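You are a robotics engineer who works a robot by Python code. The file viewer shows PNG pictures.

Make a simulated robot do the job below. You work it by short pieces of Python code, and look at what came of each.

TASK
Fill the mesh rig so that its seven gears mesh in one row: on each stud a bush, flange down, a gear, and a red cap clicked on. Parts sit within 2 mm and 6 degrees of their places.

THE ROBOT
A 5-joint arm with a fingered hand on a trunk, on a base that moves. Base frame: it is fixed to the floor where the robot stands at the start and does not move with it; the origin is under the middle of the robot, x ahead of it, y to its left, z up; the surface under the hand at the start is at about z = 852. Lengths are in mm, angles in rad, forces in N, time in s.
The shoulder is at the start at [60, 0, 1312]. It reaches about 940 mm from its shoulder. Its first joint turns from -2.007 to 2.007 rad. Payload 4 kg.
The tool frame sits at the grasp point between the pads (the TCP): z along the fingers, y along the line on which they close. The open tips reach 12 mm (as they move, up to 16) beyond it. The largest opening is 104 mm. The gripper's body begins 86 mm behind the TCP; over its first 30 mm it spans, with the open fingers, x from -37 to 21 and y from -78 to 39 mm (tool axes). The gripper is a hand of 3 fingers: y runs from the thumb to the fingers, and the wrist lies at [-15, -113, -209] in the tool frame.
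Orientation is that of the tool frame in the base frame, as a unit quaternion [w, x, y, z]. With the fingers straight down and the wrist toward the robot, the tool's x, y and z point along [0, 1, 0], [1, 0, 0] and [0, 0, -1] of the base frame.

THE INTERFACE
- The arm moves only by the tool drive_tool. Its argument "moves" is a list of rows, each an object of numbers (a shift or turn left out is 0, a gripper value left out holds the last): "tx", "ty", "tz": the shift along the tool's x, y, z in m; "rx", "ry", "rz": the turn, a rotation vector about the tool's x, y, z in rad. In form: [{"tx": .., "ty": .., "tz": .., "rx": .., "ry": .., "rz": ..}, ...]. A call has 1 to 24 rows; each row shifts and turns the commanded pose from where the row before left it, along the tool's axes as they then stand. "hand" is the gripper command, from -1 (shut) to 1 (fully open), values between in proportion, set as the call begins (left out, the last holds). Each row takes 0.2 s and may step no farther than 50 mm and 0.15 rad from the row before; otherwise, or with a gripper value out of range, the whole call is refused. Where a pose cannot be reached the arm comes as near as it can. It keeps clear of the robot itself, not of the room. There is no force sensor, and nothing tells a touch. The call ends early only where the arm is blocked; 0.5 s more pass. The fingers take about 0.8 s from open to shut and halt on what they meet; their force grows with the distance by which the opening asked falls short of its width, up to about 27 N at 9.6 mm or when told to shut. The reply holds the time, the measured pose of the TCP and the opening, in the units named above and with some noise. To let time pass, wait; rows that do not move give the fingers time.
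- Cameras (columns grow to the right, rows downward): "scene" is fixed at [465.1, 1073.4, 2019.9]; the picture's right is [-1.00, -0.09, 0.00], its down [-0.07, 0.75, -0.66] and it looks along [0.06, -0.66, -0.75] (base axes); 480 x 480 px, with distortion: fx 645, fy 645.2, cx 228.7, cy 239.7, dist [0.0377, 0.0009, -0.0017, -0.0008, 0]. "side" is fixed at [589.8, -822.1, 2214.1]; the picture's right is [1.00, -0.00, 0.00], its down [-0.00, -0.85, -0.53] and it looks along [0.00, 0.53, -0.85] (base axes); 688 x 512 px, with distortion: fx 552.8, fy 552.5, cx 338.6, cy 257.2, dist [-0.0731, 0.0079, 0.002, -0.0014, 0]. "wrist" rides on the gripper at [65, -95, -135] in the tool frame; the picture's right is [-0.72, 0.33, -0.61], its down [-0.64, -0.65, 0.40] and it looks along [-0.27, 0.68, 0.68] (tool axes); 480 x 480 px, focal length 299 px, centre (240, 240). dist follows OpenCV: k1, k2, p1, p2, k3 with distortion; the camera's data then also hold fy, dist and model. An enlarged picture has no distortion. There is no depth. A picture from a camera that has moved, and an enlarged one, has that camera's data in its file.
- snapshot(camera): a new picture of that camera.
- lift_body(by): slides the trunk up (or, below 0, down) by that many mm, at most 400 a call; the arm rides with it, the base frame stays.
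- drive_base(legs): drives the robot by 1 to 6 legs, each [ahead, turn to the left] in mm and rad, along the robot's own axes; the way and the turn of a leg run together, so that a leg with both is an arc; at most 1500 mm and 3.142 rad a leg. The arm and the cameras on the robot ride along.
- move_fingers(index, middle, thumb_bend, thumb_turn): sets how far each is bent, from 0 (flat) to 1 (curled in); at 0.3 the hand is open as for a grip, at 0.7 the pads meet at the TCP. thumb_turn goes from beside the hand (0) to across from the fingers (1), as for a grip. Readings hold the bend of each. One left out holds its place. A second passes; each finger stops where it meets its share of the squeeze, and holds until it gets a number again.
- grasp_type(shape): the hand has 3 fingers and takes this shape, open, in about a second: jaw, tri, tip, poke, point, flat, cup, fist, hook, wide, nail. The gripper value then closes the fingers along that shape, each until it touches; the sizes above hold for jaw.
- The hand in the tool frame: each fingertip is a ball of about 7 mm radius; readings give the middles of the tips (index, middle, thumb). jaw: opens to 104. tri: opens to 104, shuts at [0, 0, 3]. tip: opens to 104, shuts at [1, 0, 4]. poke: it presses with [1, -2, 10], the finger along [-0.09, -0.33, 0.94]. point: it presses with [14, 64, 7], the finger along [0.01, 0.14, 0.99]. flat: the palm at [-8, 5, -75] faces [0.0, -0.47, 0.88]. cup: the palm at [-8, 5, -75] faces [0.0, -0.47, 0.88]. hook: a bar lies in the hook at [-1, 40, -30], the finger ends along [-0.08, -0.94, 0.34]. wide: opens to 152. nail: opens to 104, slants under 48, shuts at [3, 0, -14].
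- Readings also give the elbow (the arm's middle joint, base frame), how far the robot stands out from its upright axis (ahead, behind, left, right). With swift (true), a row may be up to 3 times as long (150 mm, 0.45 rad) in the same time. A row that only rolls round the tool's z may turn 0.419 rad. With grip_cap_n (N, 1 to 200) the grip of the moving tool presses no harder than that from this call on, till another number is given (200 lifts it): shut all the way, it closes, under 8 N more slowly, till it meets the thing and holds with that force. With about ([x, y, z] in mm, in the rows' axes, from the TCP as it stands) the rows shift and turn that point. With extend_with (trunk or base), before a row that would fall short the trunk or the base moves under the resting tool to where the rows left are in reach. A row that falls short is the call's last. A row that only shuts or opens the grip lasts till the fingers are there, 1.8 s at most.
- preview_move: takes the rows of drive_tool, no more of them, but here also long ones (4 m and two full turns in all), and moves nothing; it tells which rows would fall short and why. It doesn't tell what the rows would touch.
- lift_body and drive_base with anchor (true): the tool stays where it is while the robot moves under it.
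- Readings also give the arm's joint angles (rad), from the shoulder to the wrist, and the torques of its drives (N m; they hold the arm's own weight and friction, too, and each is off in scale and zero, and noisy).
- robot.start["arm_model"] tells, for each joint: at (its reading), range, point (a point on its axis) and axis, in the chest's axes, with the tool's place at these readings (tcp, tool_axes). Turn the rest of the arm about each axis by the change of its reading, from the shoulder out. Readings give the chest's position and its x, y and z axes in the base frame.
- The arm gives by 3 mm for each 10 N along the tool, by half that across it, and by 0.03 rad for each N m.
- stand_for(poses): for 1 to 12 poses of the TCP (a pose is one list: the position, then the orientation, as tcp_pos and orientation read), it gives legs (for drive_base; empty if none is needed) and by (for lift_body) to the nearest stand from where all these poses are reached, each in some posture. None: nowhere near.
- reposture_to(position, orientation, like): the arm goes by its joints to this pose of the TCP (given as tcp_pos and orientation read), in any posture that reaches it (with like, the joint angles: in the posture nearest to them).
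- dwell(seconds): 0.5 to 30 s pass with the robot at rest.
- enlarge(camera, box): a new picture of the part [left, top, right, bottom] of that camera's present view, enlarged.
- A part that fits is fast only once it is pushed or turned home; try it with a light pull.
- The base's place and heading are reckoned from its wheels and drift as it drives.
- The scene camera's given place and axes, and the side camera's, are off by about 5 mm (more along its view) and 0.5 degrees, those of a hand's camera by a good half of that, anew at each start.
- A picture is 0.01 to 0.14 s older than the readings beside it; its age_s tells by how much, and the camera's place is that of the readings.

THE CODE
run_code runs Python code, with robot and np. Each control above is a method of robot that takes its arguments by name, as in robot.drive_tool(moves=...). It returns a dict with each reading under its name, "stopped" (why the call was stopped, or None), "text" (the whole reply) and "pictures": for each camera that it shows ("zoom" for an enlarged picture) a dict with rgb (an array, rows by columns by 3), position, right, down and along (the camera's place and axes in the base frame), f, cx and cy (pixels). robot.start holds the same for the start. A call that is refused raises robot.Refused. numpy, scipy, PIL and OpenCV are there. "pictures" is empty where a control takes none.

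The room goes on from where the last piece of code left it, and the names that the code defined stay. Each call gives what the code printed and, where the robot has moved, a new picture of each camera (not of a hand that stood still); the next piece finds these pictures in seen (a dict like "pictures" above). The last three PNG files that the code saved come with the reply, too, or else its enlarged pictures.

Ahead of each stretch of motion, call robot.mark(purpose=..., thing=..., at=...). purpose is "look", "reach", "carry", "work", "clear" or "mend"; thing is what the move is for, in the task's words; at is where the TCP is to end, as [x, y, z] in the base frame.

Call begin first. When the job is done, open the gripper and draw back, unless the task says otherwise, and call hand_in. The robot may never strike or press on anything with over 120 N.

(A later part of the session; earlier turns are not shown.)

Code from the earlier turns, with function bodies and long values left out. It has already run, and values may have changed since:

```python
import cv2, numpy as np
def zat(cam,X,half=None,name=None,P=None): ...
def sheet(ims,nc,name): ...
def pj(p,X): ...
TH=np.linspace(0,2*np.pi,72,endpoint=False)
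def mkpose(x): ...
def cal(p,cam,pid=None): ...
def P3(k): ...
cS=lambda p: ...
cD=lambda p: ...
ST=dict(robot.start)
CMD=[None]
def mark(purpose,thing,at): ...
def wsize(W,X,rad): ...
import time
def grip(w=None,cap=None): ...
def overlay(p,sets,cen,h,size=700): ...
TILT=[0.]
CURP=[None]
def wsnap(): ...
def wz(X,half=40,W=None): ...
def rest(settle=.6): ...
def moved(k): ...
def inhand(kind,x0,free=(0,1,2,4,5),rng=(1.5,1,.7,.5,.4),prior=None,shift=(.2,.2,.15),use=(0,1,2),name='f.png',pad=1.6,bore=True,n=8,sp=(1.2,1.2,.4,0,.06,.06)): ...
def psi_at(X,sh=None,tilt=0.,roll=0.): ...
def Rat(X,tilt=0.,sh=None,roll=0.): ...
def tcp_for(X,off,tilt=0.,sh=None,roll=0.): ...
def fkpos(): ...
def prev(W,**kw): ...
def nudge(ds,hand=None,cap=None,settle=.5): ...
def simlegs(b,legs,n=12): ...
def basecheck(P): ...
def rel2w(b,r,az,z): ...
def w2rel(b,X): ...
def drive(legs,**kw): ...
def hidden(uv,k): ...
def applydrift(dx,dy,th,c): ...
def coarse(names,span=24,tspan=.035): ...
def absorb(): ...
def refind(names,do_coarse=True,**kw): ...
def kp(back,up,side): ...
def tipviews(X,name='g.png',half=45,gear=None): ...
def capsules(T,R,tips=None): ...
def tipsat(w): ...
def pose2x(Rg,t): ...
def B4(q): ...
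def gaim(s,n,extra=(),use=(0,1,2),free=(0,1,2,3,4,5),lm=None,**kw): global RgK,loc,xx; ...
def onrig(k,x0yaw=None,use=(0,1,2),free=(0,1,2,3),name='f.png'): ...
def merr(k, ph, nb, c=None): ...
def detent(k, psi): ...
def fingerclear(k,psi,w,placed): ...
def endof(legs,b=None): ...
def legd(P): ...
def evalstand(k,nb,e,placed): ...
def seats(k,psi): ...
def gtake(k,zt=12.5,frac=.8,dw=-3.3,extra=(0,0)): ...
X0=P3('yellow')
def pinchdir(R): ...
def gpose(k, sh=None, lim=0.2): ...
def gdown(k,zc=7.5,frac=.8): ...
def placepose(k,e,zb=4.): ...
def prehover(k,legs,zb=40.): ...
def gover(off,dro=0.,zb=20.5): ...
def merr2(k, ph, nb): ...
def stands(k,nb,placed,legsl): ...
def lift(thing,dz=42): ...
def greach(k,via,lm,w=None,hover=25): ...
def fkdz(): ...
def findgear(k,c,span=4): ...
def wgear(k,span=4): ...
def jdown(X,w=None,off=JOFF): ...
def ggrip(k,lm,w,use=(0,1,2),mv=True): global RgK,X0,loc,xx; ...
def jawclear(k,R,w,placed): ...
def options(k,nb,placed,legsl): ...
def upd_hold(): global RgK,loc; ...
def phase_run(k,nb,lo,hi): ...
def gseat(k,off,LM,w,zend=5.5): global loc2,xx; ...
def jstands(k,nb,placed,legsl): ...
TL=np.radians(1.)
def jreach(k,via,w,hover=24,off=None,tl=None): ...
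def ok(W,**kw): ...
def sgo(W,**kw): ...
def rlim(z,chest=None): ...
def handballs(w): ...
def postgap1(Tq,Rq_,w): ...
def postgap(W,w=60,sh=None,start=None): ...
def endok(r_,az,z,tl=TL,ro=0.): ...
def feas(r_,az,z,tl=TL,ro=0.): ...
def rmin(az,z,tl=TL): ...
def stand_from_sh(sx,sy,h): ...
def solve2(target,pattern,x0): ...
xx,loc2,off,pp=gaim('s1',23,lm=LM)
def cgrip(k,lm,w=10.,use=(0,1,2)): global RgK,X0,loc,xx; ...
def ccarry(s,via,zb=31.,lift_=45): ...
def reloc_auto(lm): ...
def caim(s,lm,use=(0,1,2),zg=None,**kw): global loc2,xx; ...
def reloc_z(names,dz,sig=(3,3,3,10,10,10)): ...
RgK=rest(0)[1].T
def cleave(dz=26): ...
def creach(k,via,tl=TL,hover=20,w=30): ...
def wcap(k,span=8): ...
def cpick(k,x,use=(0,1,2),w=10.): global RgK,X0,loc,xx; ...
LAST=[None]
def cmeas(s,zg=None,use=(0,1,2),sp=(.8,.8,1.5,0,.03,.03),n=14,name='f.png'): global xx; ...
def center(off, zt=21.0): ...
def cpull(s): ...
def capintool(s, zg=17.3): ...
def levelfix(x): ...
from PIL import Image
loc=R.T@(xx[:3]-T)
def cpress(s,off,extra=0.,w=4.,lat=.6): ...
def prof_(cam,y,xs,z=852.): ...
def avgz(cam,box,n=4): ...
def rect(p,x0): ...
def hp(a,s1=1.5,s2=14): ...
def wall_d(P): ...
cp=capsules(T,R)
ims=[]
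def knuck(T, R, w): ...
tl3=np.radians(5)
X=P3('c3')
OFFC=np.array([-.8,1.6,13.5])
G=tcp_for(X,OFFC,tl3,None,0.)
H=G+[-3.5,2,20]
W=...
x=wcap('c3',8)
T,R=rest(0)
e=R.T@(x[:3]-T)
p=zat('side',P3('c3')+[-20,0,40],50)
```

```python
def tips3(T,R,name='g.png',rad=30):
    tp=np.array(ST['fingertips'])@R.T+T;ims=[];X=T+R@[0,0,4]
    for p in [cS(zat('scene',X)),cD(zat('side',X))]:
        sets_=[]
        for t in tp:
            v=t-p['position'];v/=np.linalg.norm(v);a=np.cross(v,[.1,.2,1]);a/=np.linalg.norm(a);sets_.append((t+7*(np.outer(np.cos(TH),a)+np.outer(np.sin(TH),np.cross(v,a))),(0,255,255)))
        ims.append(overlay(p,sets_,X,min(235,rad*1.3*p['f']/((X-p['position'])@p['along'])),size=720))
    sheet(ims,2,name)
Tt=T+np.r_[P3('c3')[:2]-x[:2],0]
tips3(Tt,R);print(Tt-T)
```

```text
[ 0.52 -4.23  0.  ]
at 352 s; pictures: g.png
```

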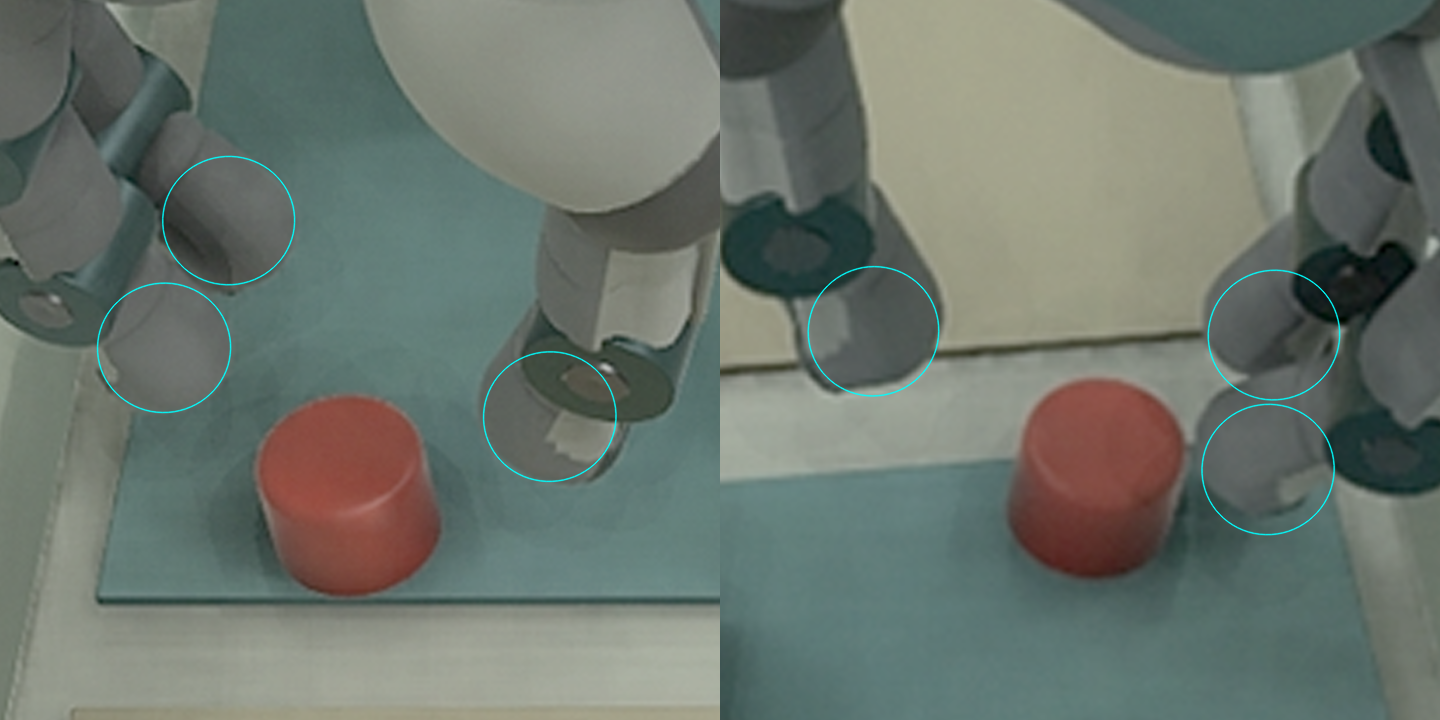

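```python
T,R=rest(0)
Xe=x[:3]+R@np.array([-.5,.7,0]);Xe[2]=x[2]-.7
G=jdown(Xe,off=np.array([-.8,1.8,13.5]))
x=wcap('c3',4);T,R=rest(0);e=R.T@(x[:3]-T);print('cap in tool',e,'fk-cmd',fkpos()-T,ST['fingertips'])
Tt=T+np.r_[P3('c3')[:2]-x[:2],0];tips3(Tt,R);print(knuck(Tt,R,28))
```

```text
move [  3.37   1.64 -20.72]
5 rows; cmd [883.87 183.16 865.1 ] fk-cmd [ 1.15 -0.62  1.33] w 28.0 torq [-0.61, -23.86, -7.28, -0.9] t 353.3
wrist sees c3 [-1.84  2.34  0.  ] blob [-1.75  3.01]
cap in tool [-2.41  0.23 12.66] fk-cmd [ 1.15 -0.62  1.33] [[5.8, 20.2, 3.7], [-12.5, 21.2, 3.7], [0.6, -22.4, 3.2]]
5.400974178764667
at 353 s; pictures: scene, wrist, side, a.png, g.png
```

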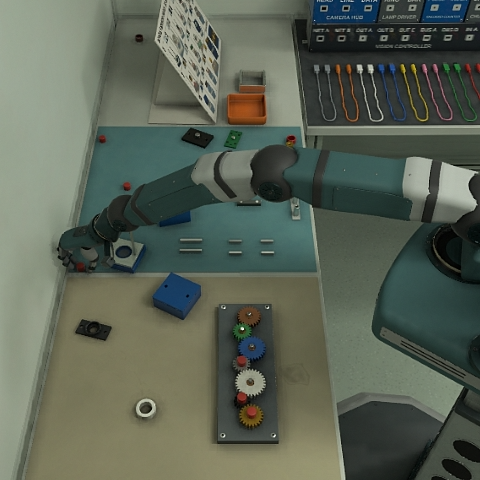

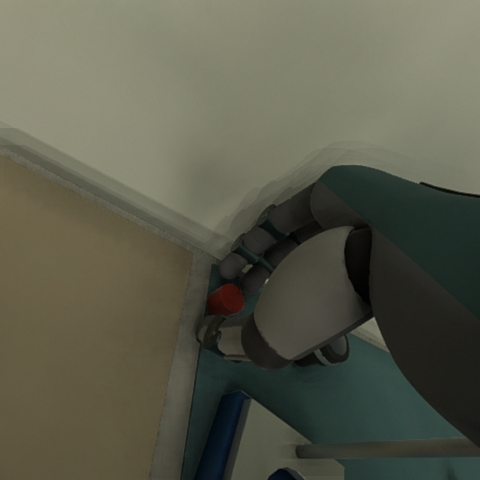

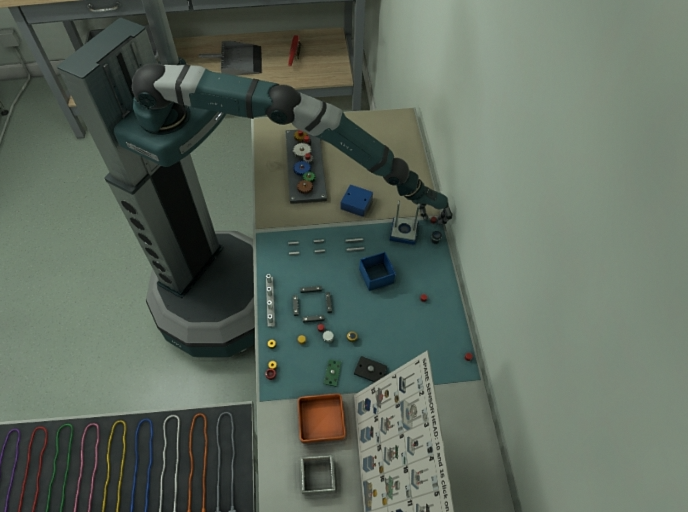

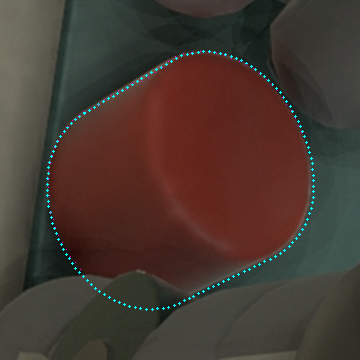

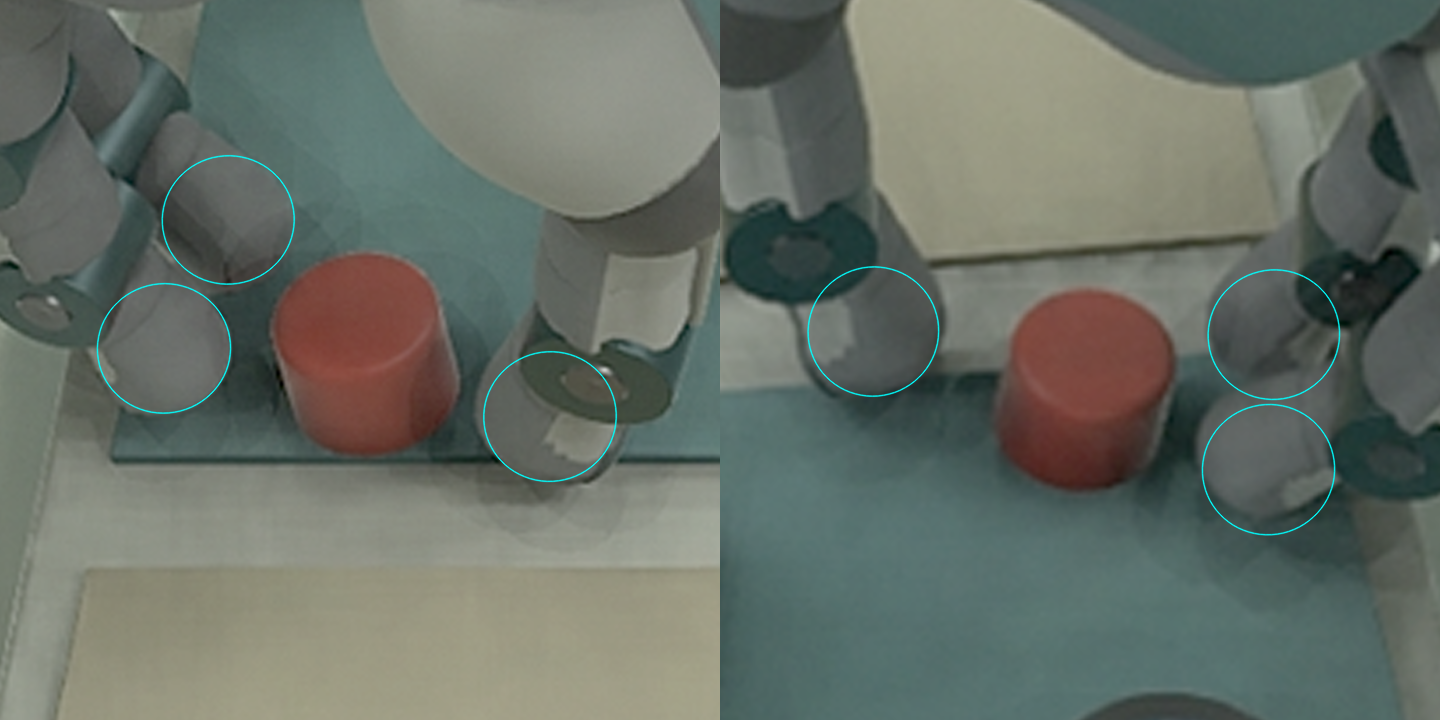

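```python
d=R@np.array([-1.9,-.9,0]);d[2]=0;nudge([.6*d,.4*d])
x=wcap('c3',4);T,R=rest(0);e=R.T@(x[:3]-T);print('cap in tool',e)
def cgrip(k,x,w=10.,use=(0,1,2)):
    global xx,loc,X0,RgK
    T,R=rest(0)
    X0=P3(k);d=X0-x[:3];DL[0]=np.r_[d[:2],0];applydrift(d[0],d[1],0.,T);moved(k)
    grip(w);time.sleep(.3)
    xx,loc,ax,pp=inhand('cap',np.r_[X0,0,0,0],use=use,shift=(.3,.3,.8))
    T,R=rest(0);RgK=R.T@mkpose(xx)[0];print('moved by',xx[:3]-X0,'tilt',np.degrees(xx[4:]))
DL=[None]
if -1.7<e[0]<.6 and -.4<e[1]<3.2: cgrip('c3',x)
```

```text
2 rows; cmd [882.64 181.46 865.1 ] fk-cmd [ 1.81 -1.29  2.93] w 28.0 torq [-0.69, -24.18, -6.75, -0.79] t 353.9
wrist sees c3 [-1.96  3.12  0.  ] blob [-2.29  3.91]
cap in tool [ 0.24  0.86 12.71]
grip w 11.6 [0.67, 0.67, 0.64, 1.0] [[5.9, 11.0, 3.9], [-11.3, 11.5, 4.5], [0.1, -15.2, 3.1]] t 355.4 None
world [884.04 175.96 852.76] ang [ 0.   -9.67 -6.52] loc [-2.44 -1.17 12.28] axis(tool) [ 8.19 -3.27] [64, 53, 65] 0.069 [-0.01 -0.03 -0.02 -0.01 -0.16 -0.09] scores [98, 97, 97, 97]
moved by [-2.53 -2.24  0.25] tilt [-9.67 -6.52]
at 355 s; pictures: scene, wrist, side, a.png, f.png
```

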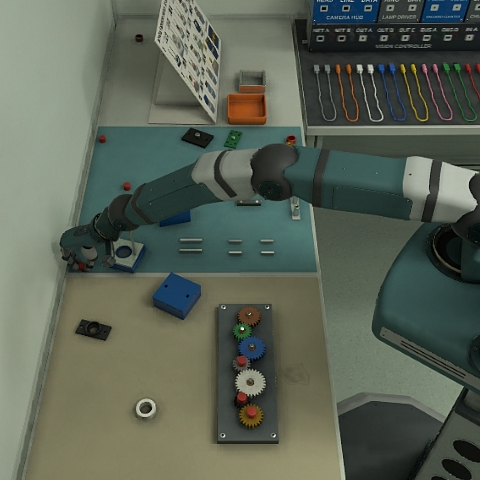

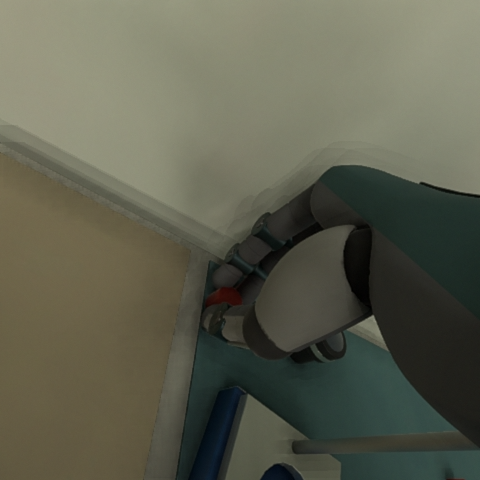

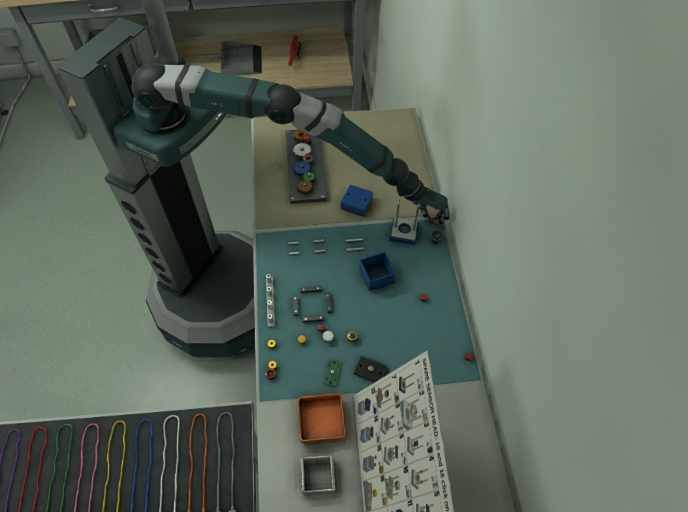

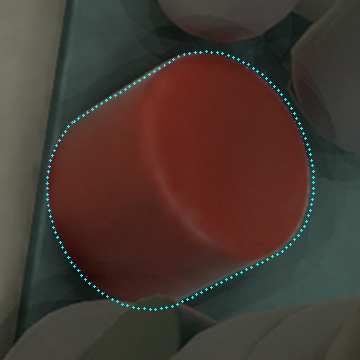

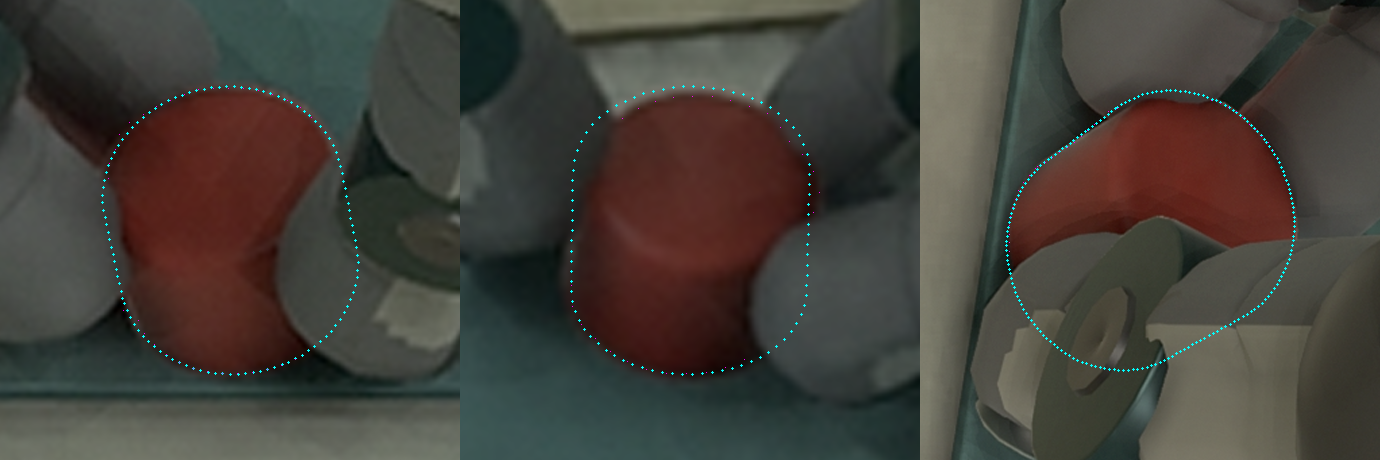

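```python
for st in ([-2.2,-.5,0],[-2.5,-1.5,0]):
    xx,loc,ax,pp=inhand('cap',np.r_[X0+st,0,0,0],shift=(1.,1.,2.),n=20,sp=(.8,.8,.3,0,.03,.03))
    print('moved by',xx[:3]-X0,'tilt',np.degrees(xx[4:]))
x2,_,_,_=inhand('cap',np.r_[X0+[-2.2,-.5,0],0,0,0],free=(0,1),shift=(1.,1.,2.),n=10,sp=(.8,.8,0,0,0,0),name='a.png');print(x2[:3]-X0)
```

```text
world [884.32 175.86 851.72] ang [ 0.   -5.48 -5.45] loc [-2.49 -0.97 13.35] axis(tool) [ 4.33 -1.4 ] [62, 53, 82] 0.08 [ 0.01  0.   -0.01 -0.14  0.07 -0.19] scores [103, 103, 103, 103]
moved by [-2.25 -2.34 -0.79] tilt [-5.48 -5.45]
world [884.25 175.77 851.97] ang [ 0.   -5.78 -6.07] loc [-2.59 -1.   13.09] axis(tool) [ 4.5  -2.07] [65, 53, 80] 0.088 [ 0.09 -0.02  0.07 -0.15 -0.1  -0.26] scores [100, 100, 100, 99]
moved by [-2.32 -2.43 -0.54] tilt [-5.78 -6.07]
world [883.34 176.36 852.5 ] ang [0. 0. 0.] loc [-2.19 -1.96 12.47] axis(tool) [0.   4.99] [63, 53, 78] 0.069 [ 0.3   0.44  0.14  0.24 -0.35 -0.14] scores [96, 96, 96, 95]
[-3.23 -1.84  0.  ]
at 355 s; pictures: f.png, a.png
```

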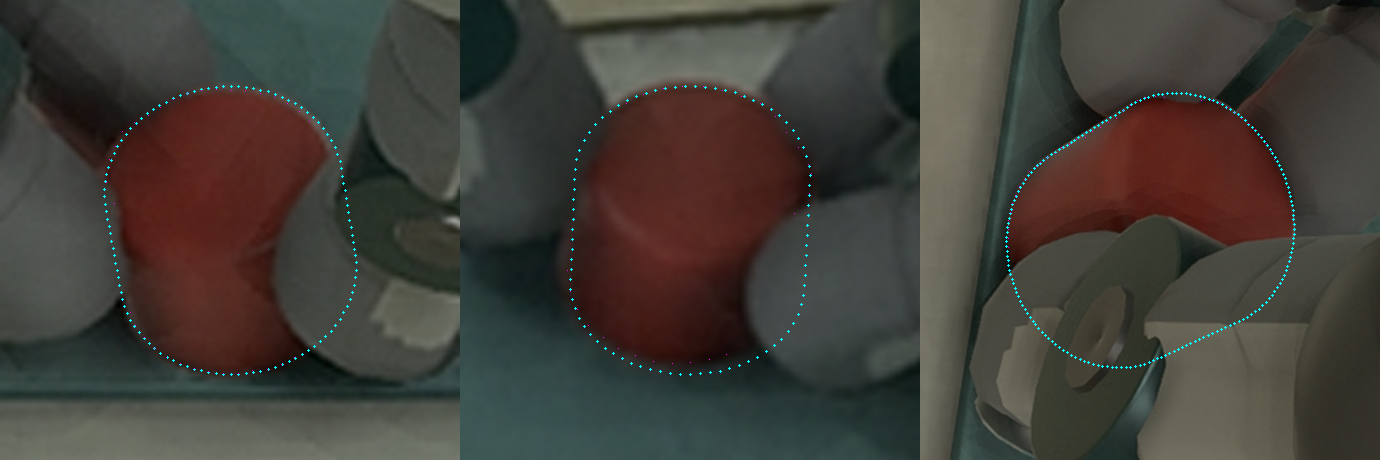

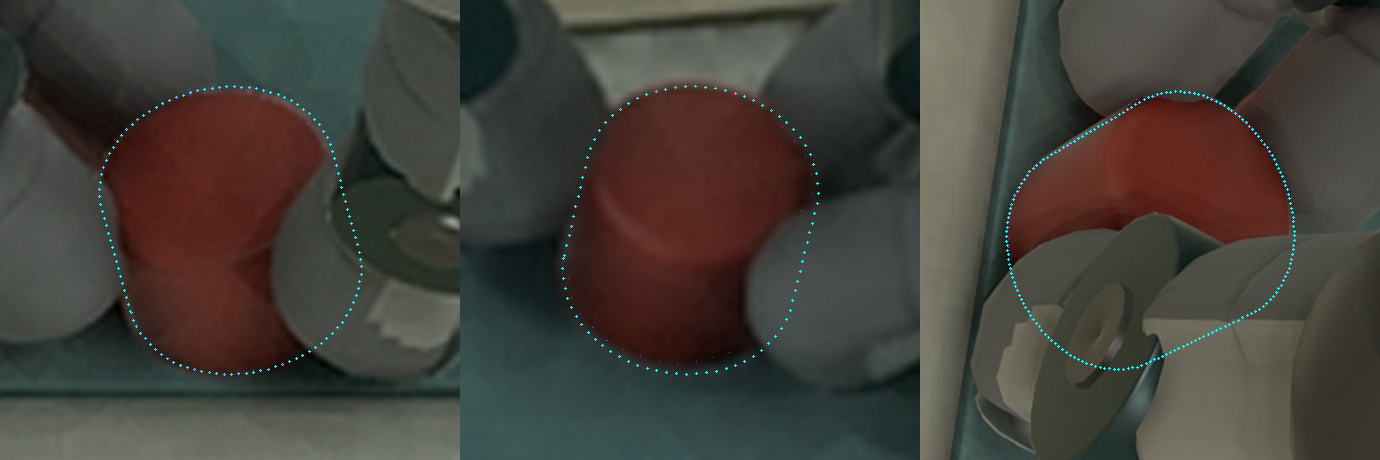

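```python
loc=np.array([-2.4,-1.,13.])
# the correction found at full stretch does not apply near the rig: take it back out
applydrift(-DL[0][0],-DL[0][1],0.,rest(0)[0])
T,R=rest(0);tl5=np.radians(2.)
Tg=tcp_for(P3('s5')+[0,0,32],loc,tl5,None,0.)
W=[np.r_[T+[-3,1.5,22],TILT[0],0],np.r_[T+[-18,14,48],TILT[0],0],np.r_[790,262,940,np.radians(4),0],np.r_[560,420,945,tl5,0],np.r_[Tg+[9,-3,13],tl5,0],np.r_[Tg,tl5,0]]
print(T,postgap(W,14))
mark('carry','red cap',Tg-[0,0,15]);sgo(W,v0=8,rad=45)
LAST[0]=None;off=cmeas('s5',sp=(2.,2.,1.5,0,.05,.05),n=24);print(ST['fingertips'])
```

```text
[882.64 181.46 865.1 ] [15, 20, 35, 89, 304, 370]
15 rows: every row is in reach
15 rows; cmd [477.09 450.55 913.79] read-cmd [ 3.1  -1.69  0.21] fk-cmd [ 3.02 -0.33  0.84] w 11.2 t 359.1
world [479.24 448.67 902.07] ang [ 0.   -3.13 -2.56] loc [-2.48  1.02 11.76] axis(tool) [3.78 0.57] [100, 16, 93] 0.065 [ 0.02 -0.    0.03 -0.01 -1.66  2.79] scores [115, 115, 114, 113]
OFF [ 1.89  0.56 33.31] tilt [-3.13 -2.56] fk-cmd [ 3.02 -0.33  0.84] torq -0.77 -14.79 0.22 -0.69 w 11.2
[[5.2, 11.4, 4.6], [-11.3, 11.5, 4.5], [0.3, -16.4, 3.1]]
at 359 s; pictures: scene, wrist, side, f.png
```

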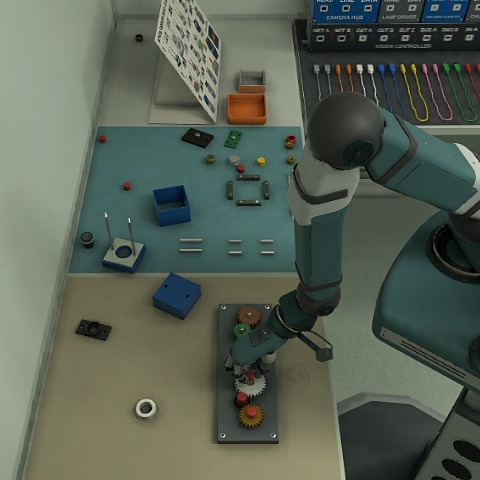

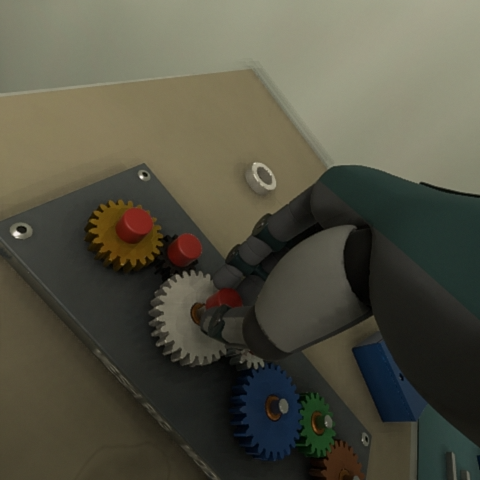

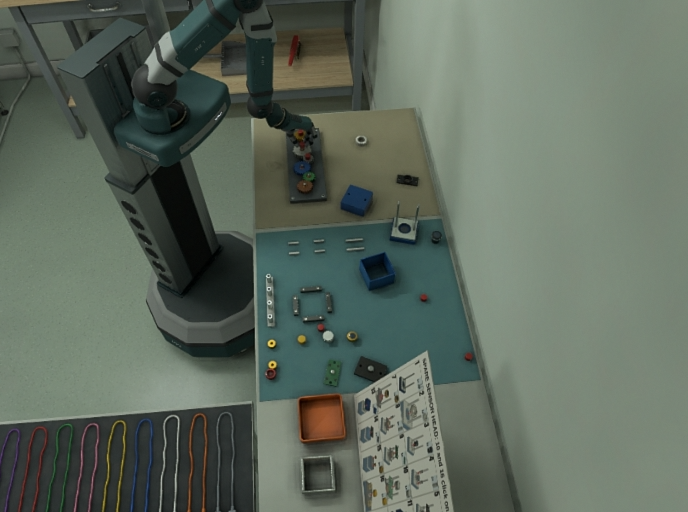

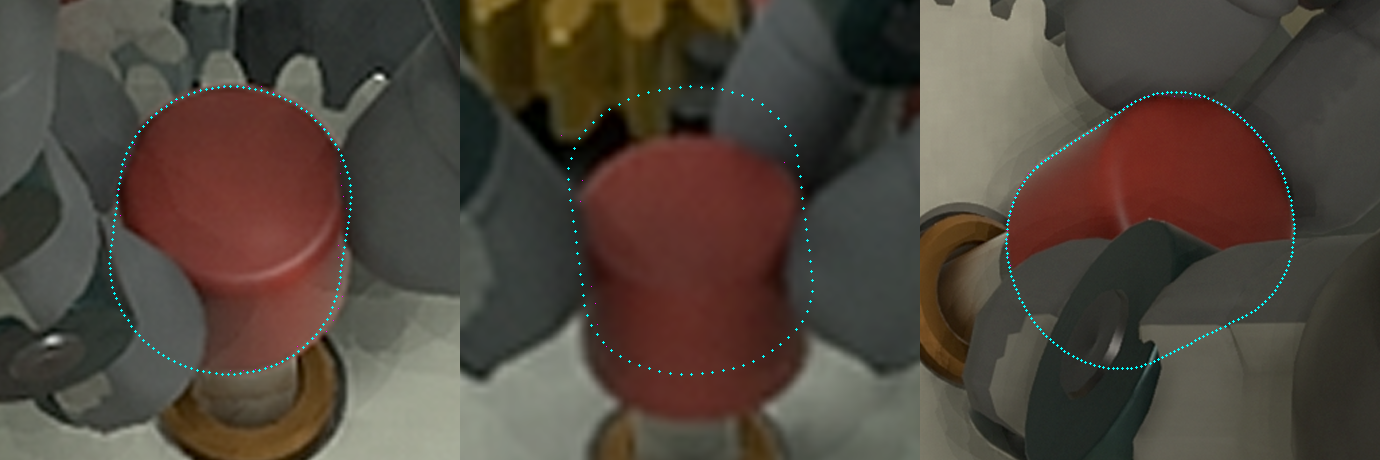

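```python
def cmeas2(s,guess,sp=(.8,.8,.8,0,.03,.03),n=16,shift=(1.5,1.5,2.),name='f.png'):
    global xx,loc
    CURP[0]=None;T,R=rest(0)
    xx,_,_,_=inhand('cap',np.r_[P3(s)+guess,0,0,0],sp=sp,n=n,name=name,shift=shift)
    LAST[0]=(xx.copy(),T.copy());off=xx[:3]-P3(s);print('OFF',off,'tilt',np.degrees(xx[4:]),'fk-cmd',fkpos()-CMD[0][0]);return off
off=cmeas2('s5',np.array([1.7,-2.,30.4]))
```

```text
world [478.92 446.98 898.88] ang [ 0.   -2.75 -1.72] loc [-3.97  0.06 14.92] axis(tool) [3.16 1.25] [74, 57, 79] 0.078 [-0.34 -0.14  0.46  0.09 -0.67  0.16] scores [104, 102, 101, 101]
OFF [ 1.57 -1.13 30.12] tilt [-2.75 -1.72] fk-cmd [ 3.02 -0.33  0.84]
at 359 s; pictures: f.png
```

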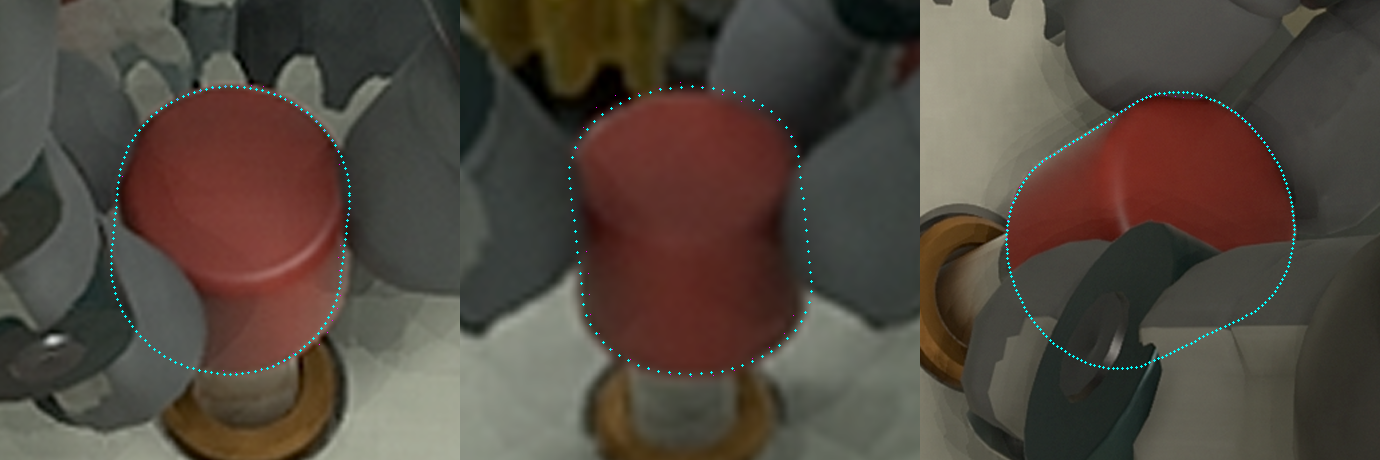

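```python
from scipy.optimize import least_squares
from scipy.spatial import ConvexHull
import cv2
def cappts(x,r=8.9,h=14.,f=1.3):
    R_,t_=mkpose(x);a=np.linspace(0,2*np.pi,90,endpoint=False);c=np.c_[np.cos(a),np.sin(a)]
    rings=[(r-.3,0),(r,.3)]+[(r-f+f*np.cos(q),h-f+f*np.sin(q)) for q in np.linspace(0,np.pi/2,5)]
    return np.vstack([np.c_[rr*c,np.full(len(a),z)] for rr,z in rings])@R_.T+t_
def redness(p):
    im=p['rgb'].astype(float);return (im[...,0]-.5*(im[...,1]+im[...,2]))/(im.sum(2)/3+6)
def sdist(p,x,uv,sh=np.zeros(3)):
    q=pj(p,cappts(x)-sh);H=ConvexHull(q);E=H.equations;return (uv@E[:,:2].T+E[:,2]).max(1)
T,R=rest(0);X=P3('s5')+off+[0,0,7]
def capviews(X):
    W_=wsnap();return [cS(zat('scene',X)),cD(zat('side',X)),cal(wz(X,wsize(cal(W_,'wrist',None),X,18),W_),'wrist',None)]
pp=capviews(X);ims=[]
for p in pp:
    c=pj(p,X)[0];s_=p['f']/((X-p['position'])@p['along']);h=16*s_
    M=np.array([[230/h,0,230-230/h*c[0]],[0,230/h,230-230/h*c[1]]])
    a=cv2.warpAffine(p['rgb'],M,(460,460),flags=cv2.INTER_CUBIC);r_=cv2.warpAffine(redness(p),M,(460,460),flags=cv2.INTER_CUBIC)
    ims.append(np.vstack([np.clip(a*1.6,0,255).astype('uint8'),np.repeat(np.clip(r_*200+40,0,255).astype('uint8')[...,None],3,2)]))
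Image.fromarray(np.hstack(ims)).save('a.png')
```

```text
at 359 s; pictures: a.png
```

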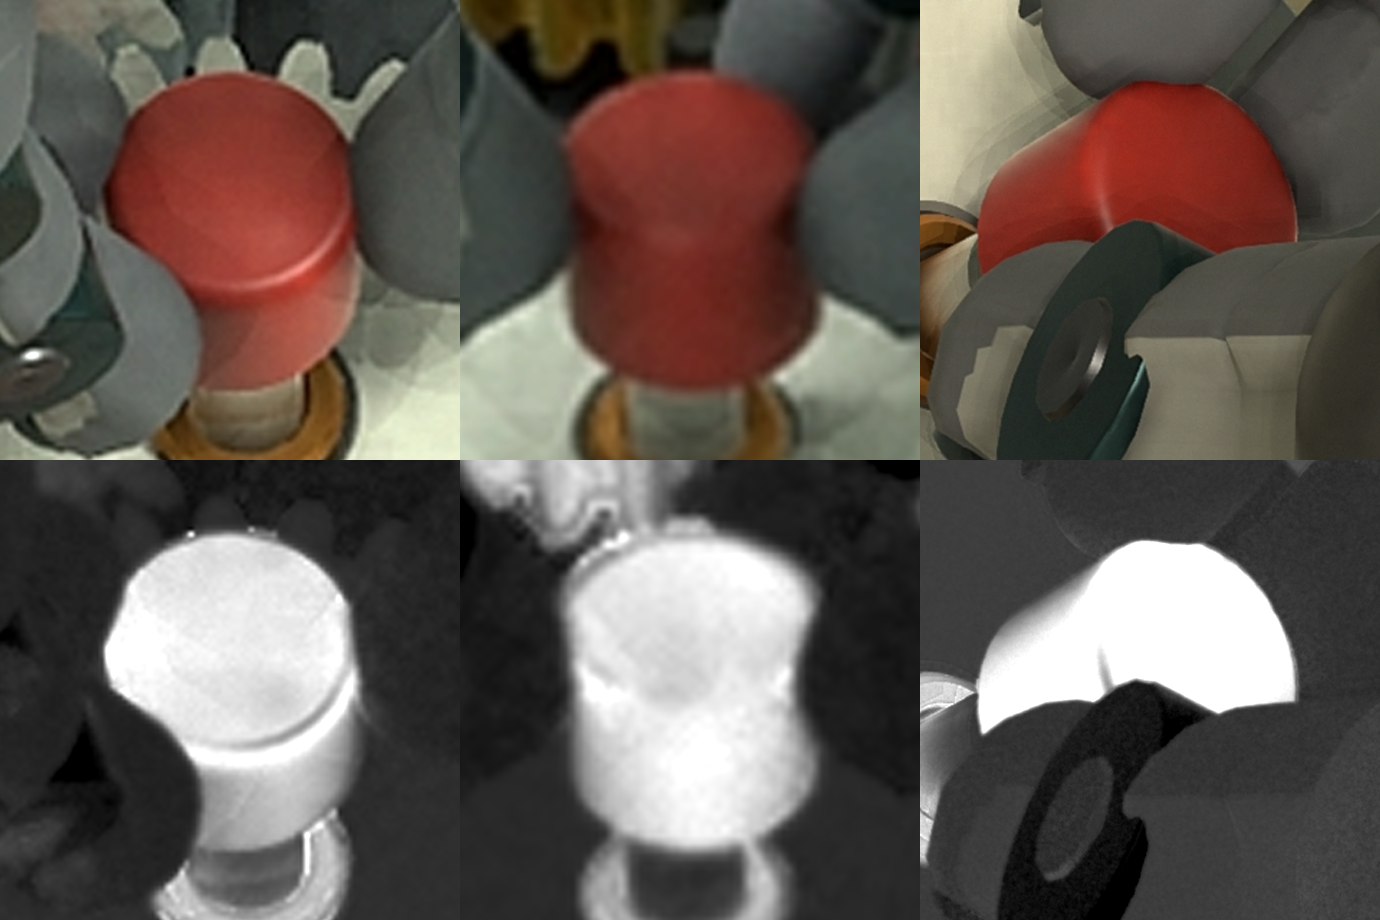

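```python
for ty in (0.,.03):
    x2,_,_,_=inhand('cap',np.r_[P3('s5')+[1.2,-1.2,30.1],0,-.04,ty],free=(0,1,2,4),sp=(.4,.4,.4,0,.02,0),n=12,shift=(1.5,1.5,2.),name='a.png' if ty==0 else 'b.png');print(x2[:3]-P3('s5'))
```

```text
world [478.74 446.9  898.68] ang [ 0.   -2.88  0.  ] loc [-3.99 -0.14 15.11] axis(tool) [2.73 2.92] [75, 56, 71] 0.078 [-0.15 -0.12  0.48 -0.02 -0.59  0.04] scores [102, 102, 101, 101]
[ 1.39 -1.21 29.92]
world [478.4  446.87 898.72] ang [ 0.   -2.82  1.72] loc [-3.9  -0.47 15.06] axis(tool) [2.12 4.53] [74, 56, 71] 0.075 [-0.19 -0.1   0.42 -0.01 -0.53 -0.04] scores [101, 100, 100, 100]
[ 1.05 -1.23 29.96]
at 359 s; pictures: a.png, b.png
```

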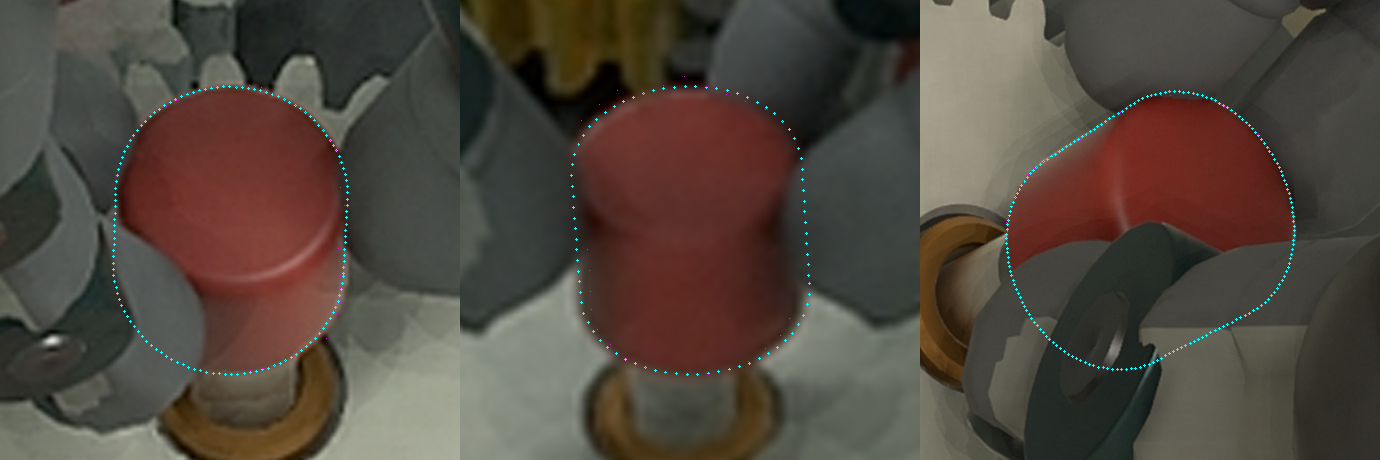

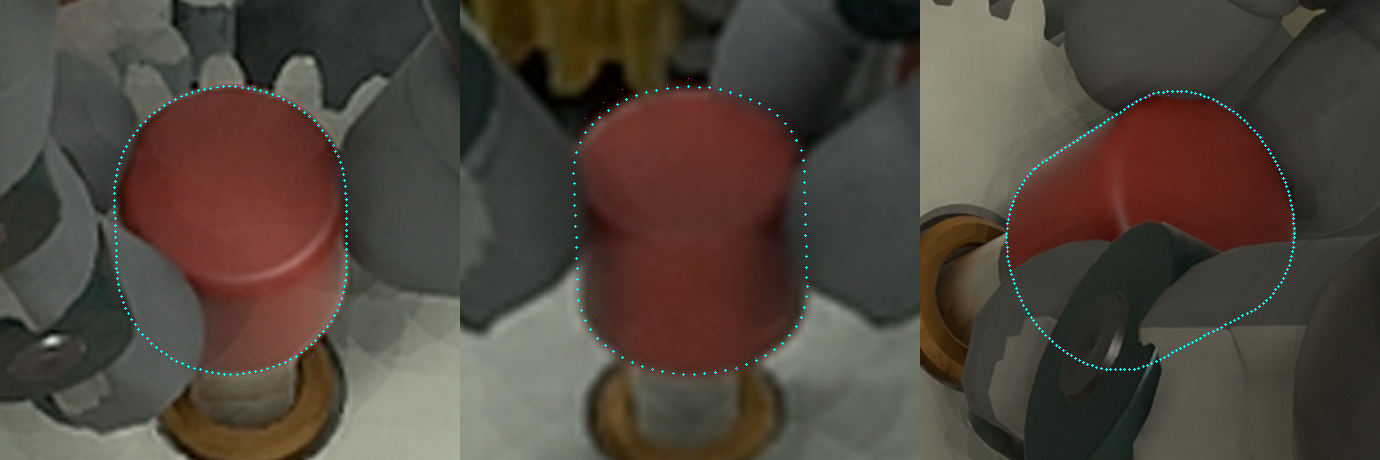

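```python
off=np.array([1.2,-1.2,30.]);xx=np.r_[P3('s5')+off,0,0,0];LAST[0]=(xx.copy(),rest(0)[0].copy())
center(off,zt=20.5)
off=cmeas2('s5',np.array([0,0,21.3]),sp=(.6,.6,1.2,0,.03,.03),shift=(1.,1.,2.));print(ST['fingertips'])
```

```text
6 rows; cmd [476.94 451.86 904.44] fk-cmd [1.1  0.44 1.75] w 11.5 torq [-1.23, -14.75, 1.22, -0.62] t 361.0
world [477.14 448.62 890.67] ang [ 0.   -2.78 -1.73] loc [-3.13 -1.35 13.72] axis(tool) [3.19 1.26] [60, 50, 72] 0.065 [ 0.35  0.12  0.41  0.17  0.42 -0.22] scores [93, 92, 92, 92]
OFF [-0.21  0.51 21.91] tilt [-2.78 -1.73] fk-cmd [1.1  0.44 1.75]
[[6.2, 10.4, 3.4], [-11.3, 11.5, 4.5], [0.2, -13.9, 3.1]]
at 361 s; pictures: scene, wrist, side, f.png
```

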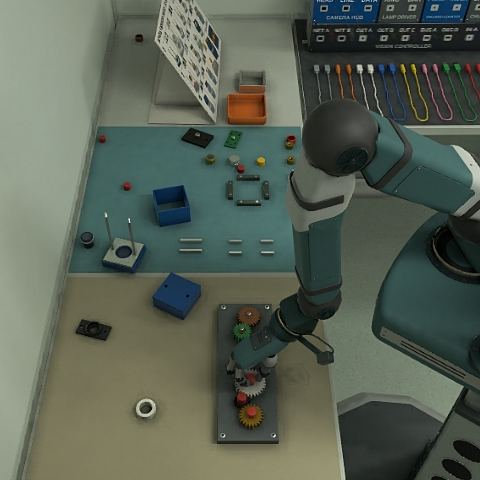

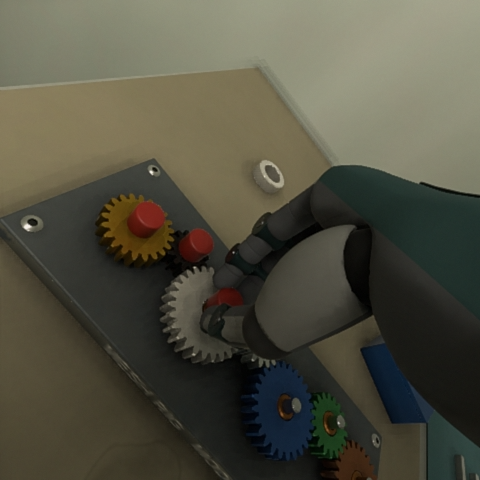

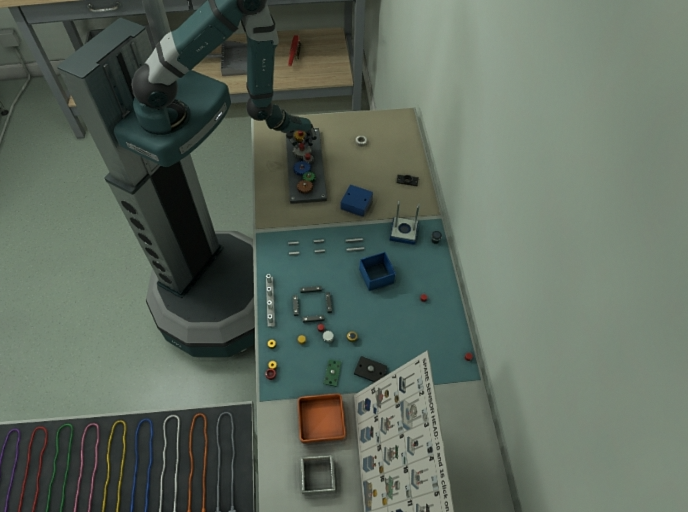

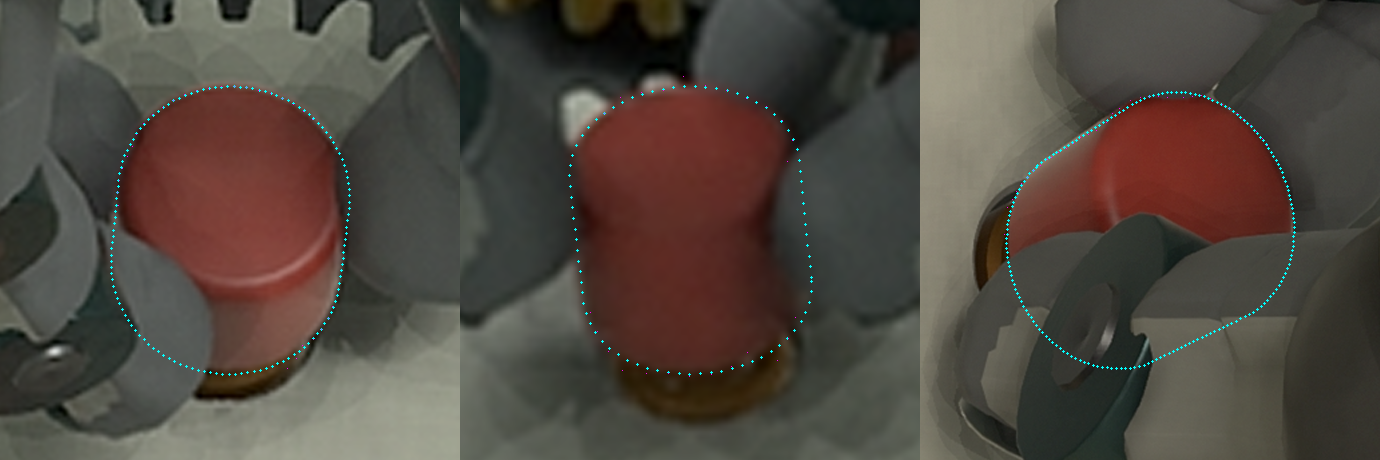

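```python
def cpress(s,off,extra=0.,w=4.5,lt=(0,0)):
    T,R=rest(0);l=(R@np.r_[lt,0])[:2];D=off[2]-.5*np.clip(fkdz()-.8,-2,2)-10.4+extra
    mark('work','red cap',CMD[0][0]-[0,0,off[2]-16.1])
    nudge([np.r_[l,-.12*D],[0,0,-.22*D],[0,0,-.24*D],[0,0,-.23*D],[0,0,-.19*D]],hand=w)
    o=cmeas2(s,np.array([0,0,16.6]),sp=(.5,.5,1.,0,.03,.03),shift=(1.,1.,3.),name='a.png');print(ST['fingertips']);return o
o=cpress('s5',off,w=5.,lt=(-1.2,0))
```

```text
5 rows; cmd [477.33 450.72 893.4 ] fk-cmd [1.98 2.58 5.23] w 8.5 torq [-0.19, -11.38, 2.5, 0.41] t 362.5
world [477.85 448.31 884.85] ang [ 0.    1.15 -3.04] loc [-2.46 -0.59  8.53] axis(tool) [-0.11 -1.25] [57, 47, 59] 0.066 [ 0.01  0.    0.11 -0.23 -0.45  1.76] scores [102, 102, 102, 102]
OFF [ 0.5   0.2  16.09] tilt [ 1.15 -3.04] fk-cmd [1.98 2.58 5.23]
[[6.7, 7.4, 3.5], [-11.8, 11.1, 4.7], [-0.2, -12.7, 3.2]]
at 362 s; pictures: scene, wrist, side, a.png
```

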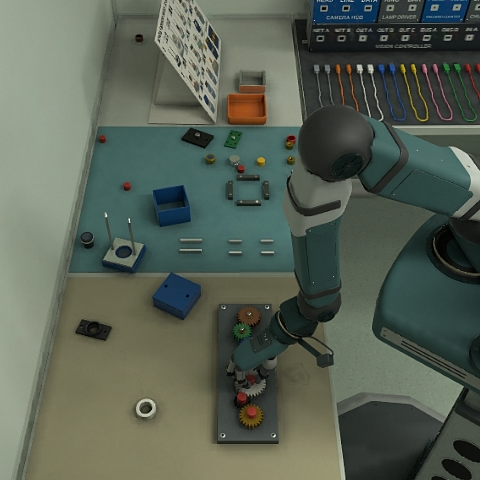

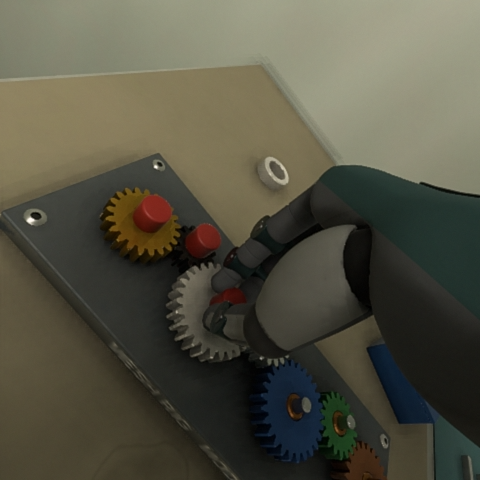

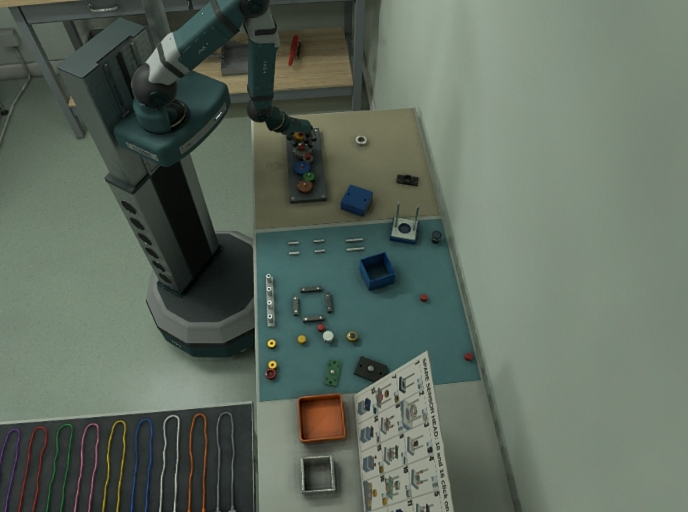

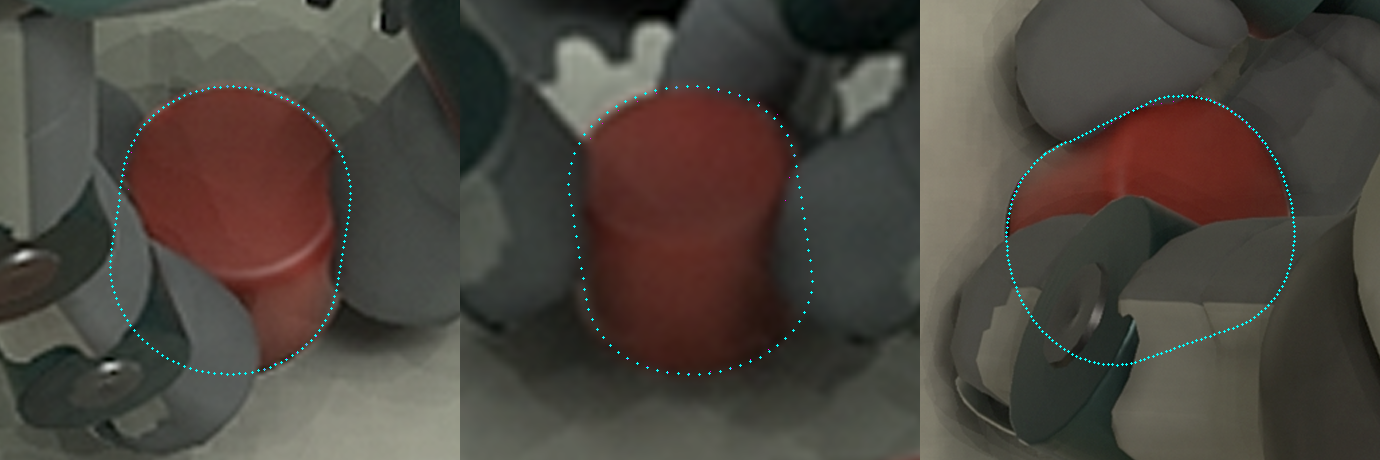

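```python
def cpull(s,w=8.5,up=4.):
    D=np.clip(fkdz()-.8,1,8)+up;z0=fkpos()[2]
    mark('work','red cap',CMD[0][0]+[0,0,D])
    nudge([[0,0,.25*D],[0,0,.28*D],[0,0,.25*D],[0,0,.22*D]],hand=w)
    print('hand rose',fkpos()[2]-z0,ST['fingertips'])
    return cmeas2(s,np.array([0,0,17.3]),sp=(.5,.5,1.5,0,.03,.03),shift=(1.,1.,3.))
o=cpull('s5')
```

```text
4 rows; cmd [477.33 450.72 901.83] fk-cmd [0.45 0.31 0.93] w 9.0 torq [-0.34, -15.4, 0.98, -1.01] t 363.8
hand rose 4.133878669480509 [[6.6, 8.6, 4.3], [-12.4, 12.7, 4.8], [-0.2, -14.8, 2.9]]
world [477.71 448.34 885.38] ang [ 0.    0.45 -3.17] loc [-2.38 -0.99 16.43] axis(tool) [ 0.6  -1.15] [70, 55, 64] 0.049 [-0.05  0.11 -0.06 -0.03  0.98  0.47] scores [113, 113, 113, 113]
OFF [ 0.36  0.24 16.62] tilt [ 0.45 -3.17] fk-cmd [0.45 0.31 0.93]
at 364 s; pictures: scene, wrist, side, f.png
```

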